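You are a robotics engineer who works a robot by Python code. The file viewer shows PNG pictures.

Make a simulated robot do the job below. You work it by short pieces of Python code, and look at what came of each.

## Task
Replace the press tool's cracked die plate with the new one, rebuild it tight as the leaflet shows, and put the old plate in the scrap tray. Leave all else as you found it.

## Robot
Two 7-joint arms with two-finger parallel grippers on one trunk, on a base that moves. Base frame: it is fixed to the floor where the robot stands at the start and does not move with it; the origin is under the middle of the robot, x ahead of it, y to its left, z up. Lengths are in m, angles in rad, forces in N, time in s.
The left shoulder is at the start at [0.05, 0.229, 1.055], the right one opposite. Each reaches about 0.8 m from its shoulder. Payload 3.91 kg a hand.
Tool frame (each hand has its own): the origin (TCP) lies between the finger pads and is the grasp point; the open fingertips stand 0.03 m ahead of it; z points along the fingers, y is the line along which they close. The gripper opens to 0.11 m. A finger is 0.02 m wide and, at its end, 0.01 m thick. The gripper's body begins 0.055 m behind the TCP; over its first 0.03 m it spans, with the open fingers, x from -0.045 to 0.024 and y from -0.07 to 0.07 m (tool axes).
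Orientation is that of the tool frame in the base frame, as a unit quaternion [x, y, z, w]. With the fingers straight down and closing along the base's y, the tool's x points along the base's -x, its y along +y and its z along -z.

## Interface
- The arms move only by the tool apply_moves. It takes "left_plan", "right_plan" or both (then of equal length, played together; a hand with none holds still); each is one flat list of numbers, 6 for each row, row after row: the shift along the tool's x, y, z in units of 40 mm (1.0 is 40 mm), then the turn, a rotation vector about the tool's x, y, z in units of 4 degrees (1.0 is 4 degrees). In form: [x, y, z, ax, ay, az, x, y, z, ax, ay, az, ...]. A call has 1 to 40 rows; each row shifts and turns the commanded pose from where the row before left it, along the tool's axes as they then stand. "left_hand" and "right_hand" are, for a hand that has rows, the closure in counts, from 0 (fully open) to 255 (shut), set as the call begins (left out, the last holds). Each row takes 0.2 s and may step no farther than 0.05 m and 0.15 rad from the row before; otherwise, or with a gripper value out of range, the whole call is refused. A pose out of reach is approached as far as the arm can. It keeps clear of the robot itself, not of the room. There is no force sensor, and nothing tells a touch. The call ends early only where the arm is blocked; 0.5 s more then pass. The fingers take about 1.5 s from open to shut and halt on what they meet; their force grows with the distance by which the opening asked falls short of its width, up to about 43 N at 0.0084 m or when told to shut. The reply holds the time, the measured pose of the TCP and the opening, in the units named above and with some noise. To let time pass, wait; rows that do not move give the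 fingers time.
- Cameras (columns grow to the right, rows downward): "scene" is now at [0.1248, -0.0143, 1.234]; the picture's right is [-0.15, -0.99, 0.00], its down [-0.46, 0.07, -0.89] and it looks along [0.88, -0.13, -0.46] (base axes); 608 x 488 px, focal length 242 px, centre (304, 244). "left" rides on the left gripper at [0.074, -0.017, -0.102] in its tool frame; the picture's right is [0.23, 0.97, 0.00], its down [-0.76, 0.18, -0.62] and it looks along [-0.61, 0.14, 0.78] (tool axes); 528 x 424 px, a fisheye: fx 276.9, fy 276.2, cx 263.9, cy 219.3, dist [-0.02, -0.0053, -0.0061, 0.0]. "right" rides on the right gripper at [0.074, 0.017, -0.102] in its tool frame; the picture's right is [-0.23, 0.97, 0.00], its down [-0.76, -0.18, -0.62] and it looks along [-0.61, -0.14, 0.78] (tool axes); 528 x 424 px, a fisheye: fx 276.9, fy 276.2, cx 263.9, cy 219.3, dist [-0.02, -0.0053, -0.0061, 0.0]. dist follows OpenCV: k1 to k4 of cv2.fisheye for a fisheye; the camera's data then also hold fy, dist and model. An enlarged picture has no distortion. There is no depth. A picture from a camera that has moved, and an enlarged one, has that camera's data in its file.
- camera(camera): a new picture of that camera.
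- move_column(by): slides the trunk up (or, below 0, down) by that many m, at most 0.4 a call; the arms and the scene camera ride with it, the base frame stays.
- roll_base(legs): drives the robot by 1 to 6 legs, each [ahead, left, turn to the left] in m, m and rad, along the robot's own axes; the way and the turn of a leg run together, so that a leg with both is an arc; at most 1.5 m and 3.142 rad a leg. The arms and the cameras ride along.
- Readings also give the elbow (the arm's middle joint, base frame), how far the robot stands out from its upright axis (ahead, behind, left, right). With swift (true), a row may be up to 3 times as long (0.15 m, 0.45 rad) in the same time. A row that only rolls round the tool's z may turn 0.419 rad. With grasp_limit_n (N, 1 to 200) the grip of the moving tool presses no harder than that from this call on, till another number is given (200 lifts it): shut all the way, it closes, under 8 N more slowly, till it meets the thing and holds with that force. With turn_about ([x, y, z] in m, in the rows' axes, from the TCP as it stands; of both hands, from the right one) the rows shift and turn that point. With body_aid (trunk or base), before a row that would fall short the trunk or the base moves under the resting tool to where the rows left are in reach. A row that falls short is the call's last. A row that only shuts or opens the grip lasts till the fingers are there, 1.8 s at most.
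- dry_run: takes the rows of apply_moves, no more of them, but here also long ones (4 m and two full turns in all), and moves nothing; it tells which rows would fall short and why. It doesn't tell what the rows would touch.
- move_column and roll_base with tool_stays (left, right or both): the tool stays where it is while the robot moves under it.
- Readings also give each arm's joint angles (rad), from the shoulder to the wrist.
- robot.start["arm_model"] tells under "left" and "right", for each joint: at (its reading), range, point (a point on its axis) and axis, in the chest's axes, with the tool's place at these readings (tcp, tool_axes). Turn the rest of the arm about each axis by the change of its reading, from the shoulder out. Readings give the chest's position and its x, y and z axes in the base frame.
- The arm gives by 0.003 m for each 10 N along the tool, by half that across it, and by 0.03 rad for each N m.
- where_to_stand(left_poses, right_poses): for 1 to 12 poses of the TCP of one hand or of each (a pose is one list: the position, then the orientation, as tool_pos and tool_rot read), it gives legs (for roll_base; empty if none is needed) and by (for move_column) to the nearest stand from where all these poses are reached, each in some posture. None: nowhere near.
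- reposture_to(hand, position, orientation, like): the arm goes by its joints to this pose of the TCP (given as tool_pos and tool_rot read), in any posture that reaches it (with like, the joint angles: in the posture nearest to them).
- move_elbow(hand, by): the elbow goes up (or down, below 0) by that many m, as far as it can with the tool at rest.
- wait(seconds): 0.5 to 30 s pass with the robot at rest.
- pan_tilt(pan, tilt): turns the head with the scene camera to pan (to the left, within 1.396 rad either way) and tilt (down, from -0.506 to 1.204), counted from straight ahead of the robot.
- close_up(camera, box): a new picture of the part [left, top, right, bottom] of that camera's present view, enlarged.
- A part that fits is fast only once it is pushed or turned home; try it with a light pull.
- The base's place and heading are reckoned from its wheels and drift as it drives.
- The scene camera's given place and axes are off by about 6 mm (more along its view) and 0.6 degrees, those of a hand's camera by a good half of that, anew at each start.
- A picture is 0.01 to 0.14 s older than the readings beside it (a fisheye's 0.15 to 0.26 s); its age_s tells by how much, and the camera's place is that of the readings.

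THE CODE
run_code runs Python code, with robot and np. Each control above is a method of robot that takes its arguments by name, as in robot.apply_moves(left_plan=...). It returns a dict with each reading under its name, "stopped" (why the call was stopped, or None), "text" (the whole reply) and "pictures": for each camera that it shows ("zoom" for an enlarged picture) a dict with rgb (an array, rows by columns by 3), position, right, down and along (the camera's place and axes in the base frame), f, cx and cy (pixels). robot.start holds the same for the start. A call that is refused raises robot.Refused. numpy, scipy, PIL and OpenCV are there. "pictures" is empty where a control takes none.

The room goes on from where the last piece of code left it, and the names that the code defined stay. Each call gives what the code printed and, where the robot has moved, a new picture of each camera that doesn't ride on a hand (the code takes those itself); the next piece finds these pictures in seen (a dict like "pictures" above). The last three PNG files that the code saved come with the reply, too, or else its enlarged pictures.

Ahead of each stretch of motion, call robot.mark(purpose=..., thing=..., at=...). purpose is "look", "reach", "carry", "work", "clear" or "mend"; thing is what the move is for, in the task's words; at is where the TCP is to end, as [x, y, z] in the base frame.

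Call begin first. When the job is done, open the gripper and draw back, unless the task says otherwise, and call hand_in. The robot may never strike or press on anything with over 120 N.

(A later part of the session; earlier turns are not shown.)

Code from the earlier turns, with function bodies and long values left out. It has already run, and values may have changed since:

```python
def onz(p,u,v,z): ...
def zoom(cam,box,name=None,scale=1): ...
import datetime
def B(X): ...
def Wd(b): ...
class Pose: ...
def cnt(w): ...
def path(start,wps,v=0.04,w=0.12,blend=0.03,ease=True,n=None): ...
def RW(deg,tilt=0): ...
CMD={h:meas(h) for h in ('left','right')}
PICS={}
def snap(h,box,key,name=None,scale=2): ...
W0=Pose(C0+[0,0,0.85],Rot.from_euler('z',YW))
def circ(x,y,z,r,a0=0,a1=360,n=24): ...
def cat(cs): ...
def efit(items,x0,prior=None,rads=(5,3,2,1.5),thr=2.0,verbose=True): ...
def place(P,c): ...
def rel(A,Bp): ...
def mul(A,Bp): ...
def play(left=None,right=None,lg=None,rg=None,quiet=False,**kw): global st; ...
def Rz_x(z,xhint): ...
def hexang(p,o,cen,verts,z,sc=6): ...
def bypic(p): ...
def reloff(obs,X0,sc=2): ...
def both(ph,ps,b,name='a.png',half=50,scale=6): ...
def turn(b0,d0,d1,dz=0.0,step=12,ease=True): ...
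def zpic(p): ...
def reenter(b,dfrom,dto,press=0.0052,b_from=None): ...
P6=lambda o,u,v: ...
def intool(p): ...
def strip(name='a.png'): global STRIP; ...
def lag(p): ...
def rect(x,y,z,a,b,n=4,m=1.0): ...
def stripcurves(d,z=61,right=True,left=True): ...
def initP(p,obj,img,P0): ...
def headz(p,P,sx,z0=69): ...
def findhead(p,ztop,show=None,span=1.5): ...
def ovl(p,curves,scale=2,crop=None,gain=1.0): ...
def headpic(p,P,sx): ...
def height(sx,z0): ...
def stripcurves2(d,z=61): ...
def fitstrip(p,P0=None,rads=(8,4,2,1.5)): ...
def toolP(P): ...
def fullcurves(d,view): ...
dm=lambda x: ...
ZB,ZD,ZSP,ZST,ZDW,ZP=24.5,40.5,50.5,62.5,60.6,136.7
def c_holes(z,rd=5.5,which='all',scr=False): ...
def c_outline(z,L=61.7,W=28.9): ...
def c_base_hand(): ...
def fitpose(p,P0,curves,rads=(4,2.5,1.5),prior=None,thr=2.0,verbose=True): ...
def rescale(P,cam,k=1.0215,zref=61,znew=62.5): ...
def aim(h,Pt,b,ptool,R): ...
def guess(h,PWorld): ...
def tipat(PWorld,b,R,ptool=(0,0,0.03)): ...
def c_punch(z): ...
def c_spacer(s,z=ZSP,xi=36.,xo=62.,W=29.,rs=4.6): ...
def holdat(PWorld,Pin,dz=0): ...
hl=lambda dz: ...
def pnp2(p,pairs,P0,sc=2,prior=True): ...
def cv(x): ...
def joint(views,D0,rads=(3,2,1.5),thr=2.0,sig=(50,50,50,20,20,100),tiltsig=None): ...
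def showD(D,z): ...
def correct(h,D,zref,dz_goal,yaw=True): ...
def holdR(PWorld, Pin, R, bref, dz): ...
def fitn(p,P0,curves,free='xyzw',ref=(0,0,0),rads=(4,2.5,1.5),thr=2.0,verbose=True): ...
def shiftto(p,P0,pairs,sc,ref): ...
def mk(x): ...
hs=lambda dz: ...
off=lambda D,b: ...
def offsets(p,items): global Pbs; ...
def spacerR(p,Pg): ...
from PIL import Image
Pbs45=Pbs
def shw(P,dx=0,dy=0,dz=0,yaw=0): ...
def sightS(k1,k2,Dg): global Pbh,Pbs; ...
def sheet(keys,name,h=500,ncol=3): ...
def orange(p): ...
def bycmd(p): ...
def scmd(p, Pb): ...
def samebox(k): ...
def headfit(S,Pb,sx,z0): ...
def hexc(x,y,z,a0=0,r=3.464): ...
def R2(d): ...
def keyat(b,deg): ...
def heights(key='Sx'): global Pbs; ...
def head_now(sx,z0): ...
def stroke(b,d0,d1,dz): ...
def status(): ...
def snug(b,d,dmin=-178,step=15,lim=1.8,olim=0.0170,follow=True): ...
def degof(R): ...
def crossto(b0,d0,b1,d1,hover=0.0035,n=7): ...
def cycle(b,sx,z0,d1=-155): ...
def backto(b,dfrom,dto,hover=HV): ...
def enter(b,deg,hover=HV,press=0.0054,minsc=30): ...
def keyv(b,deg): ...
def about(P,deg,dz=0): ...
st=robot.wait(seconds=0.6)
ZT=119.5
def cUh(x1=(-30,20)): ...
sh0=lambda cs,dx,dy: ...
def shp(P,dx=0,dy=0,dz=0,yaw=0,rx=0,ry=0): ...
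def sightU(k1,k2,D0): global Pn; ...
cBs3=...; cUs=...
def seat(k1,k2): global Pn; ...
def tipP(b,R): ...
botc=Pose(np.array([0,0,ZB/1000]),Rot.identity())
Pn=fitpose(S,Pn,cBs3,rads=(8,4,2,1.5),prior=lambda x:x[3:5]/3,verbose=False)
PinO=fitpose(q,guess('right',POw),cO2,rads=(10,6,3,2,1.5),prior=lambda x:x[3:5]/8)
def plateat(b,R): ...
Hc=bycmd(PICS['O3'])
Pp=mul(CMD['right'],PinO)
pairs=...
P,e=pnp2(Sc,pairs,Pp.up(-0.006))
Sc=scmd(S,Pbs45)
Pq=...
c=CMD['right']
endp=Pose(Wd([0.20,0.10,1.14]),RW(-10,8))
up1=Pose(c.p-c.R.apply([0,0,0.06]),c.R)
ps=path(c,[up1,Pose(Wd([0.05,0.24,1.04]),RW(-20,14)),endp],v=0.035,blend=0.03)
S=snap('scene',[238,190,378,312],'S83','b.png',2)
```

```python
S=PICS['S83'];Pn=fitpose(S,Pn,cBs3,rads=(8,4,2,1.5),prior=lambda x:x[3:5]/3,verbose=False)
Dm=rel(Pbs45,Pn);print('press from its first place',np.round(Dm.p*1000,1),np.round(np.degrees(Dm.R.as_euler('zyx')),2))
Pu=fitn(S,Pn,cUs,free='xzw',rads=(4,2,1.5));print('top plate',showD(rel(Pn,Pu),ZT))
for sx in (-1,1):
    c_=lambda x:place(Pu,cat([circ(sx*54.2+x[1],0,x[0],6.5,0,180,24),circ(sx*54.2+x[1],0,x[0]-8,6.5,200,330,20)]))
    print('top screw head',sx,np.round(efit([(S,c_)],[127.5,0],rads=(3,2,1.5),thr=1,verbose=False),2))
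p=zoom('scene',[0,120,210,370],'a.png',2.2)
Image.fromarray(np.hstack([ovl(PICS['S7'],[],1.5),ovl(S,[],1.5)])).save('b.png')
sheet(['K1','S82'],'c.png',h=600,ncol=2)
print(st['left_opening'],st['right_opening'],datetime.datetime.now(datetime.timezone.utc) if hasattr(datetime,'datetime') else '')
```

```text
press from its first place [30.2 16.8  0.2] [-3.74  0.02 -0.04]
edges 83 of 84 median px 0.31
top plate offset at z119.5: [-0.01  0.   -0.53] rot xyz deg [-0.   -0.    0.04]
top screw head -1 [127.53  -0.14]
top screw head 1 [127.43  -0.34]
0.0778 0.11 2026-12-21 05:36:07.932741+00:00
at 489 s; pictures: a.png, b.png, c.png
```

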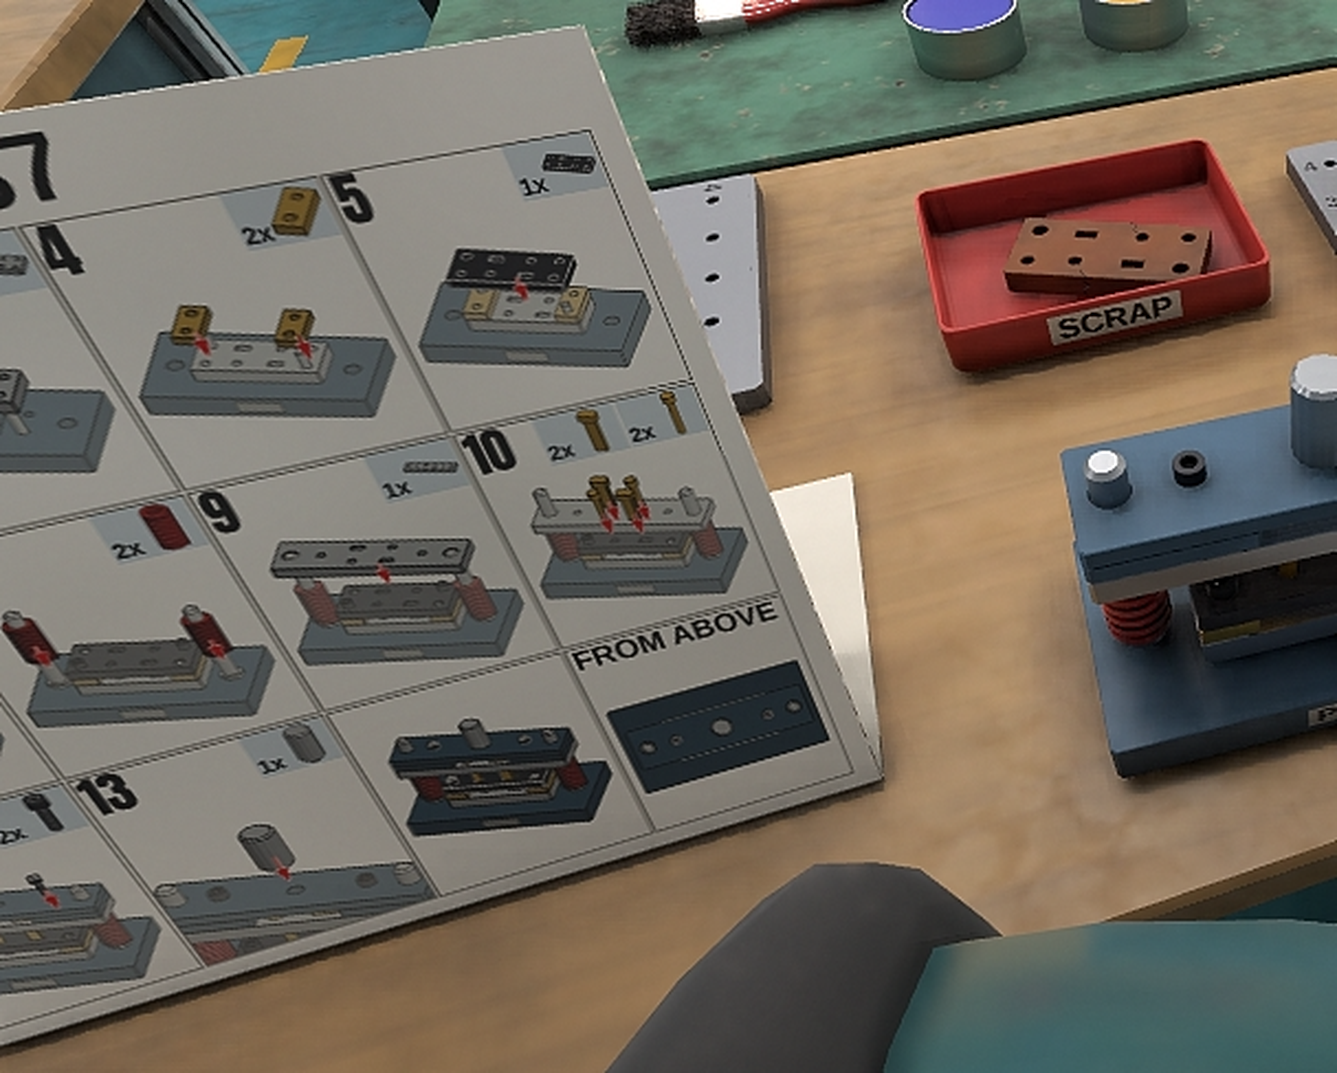

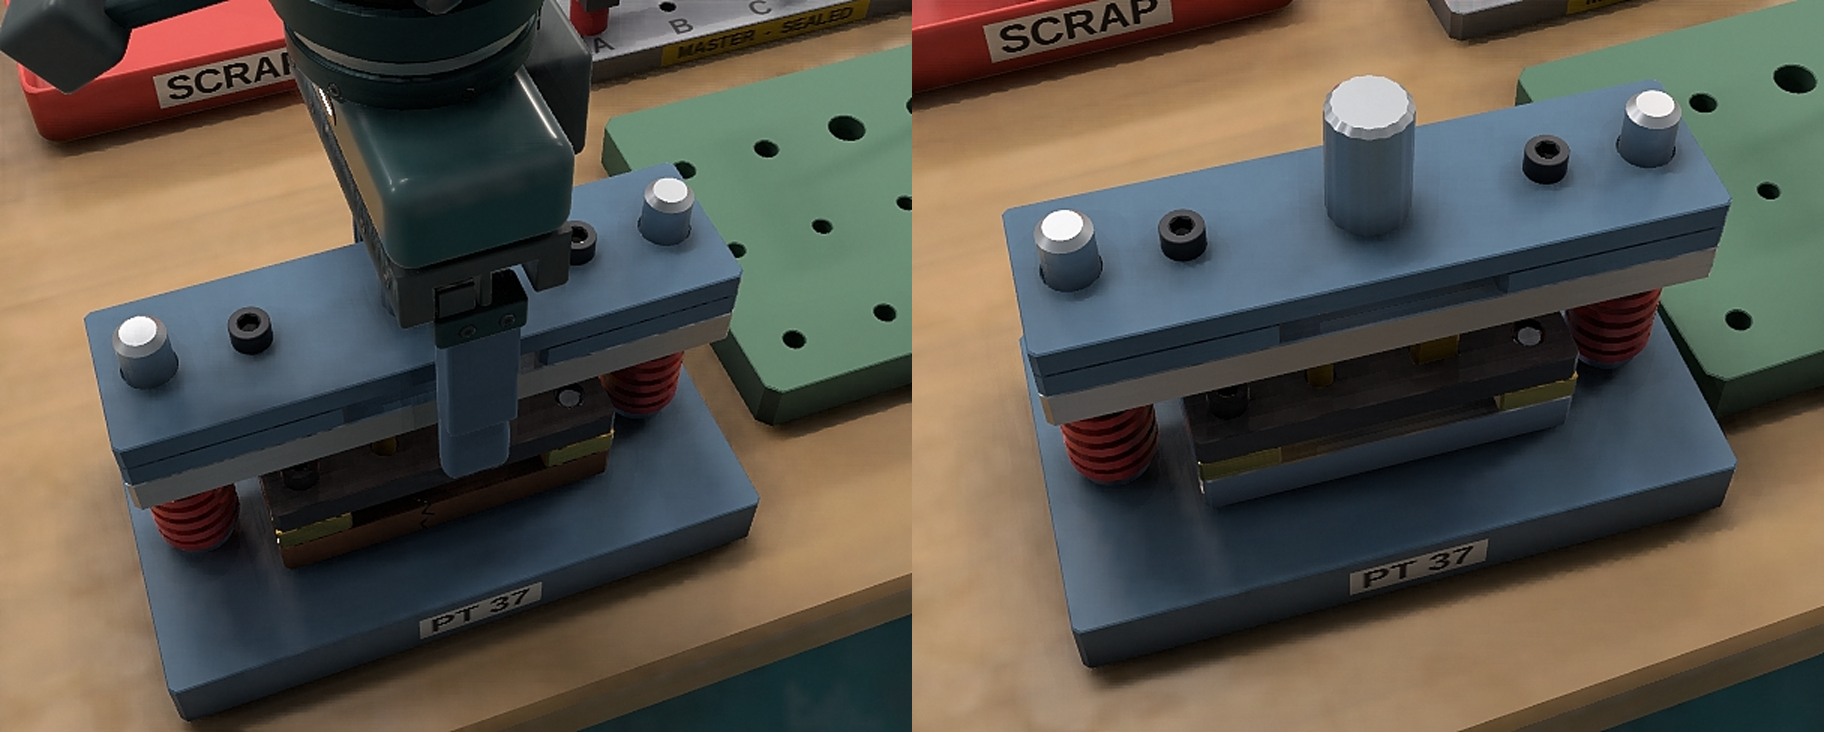

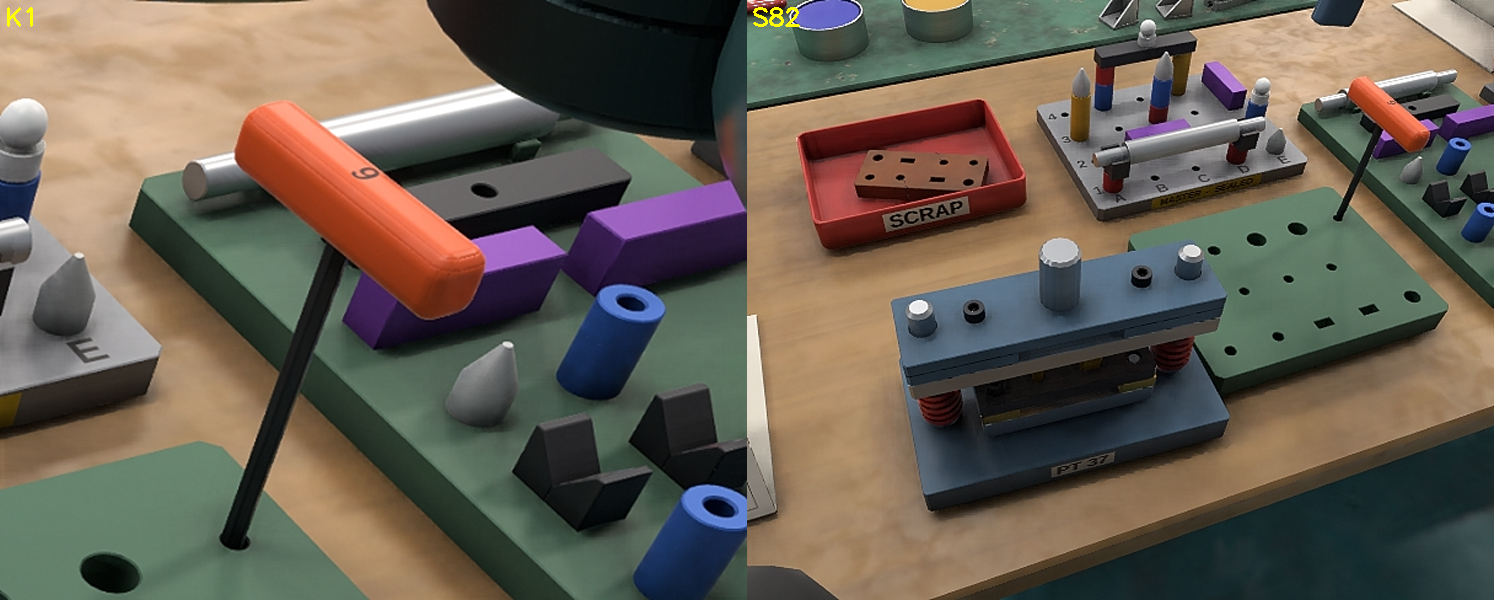

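Request:
hand_in()

```text
Handed in.
```

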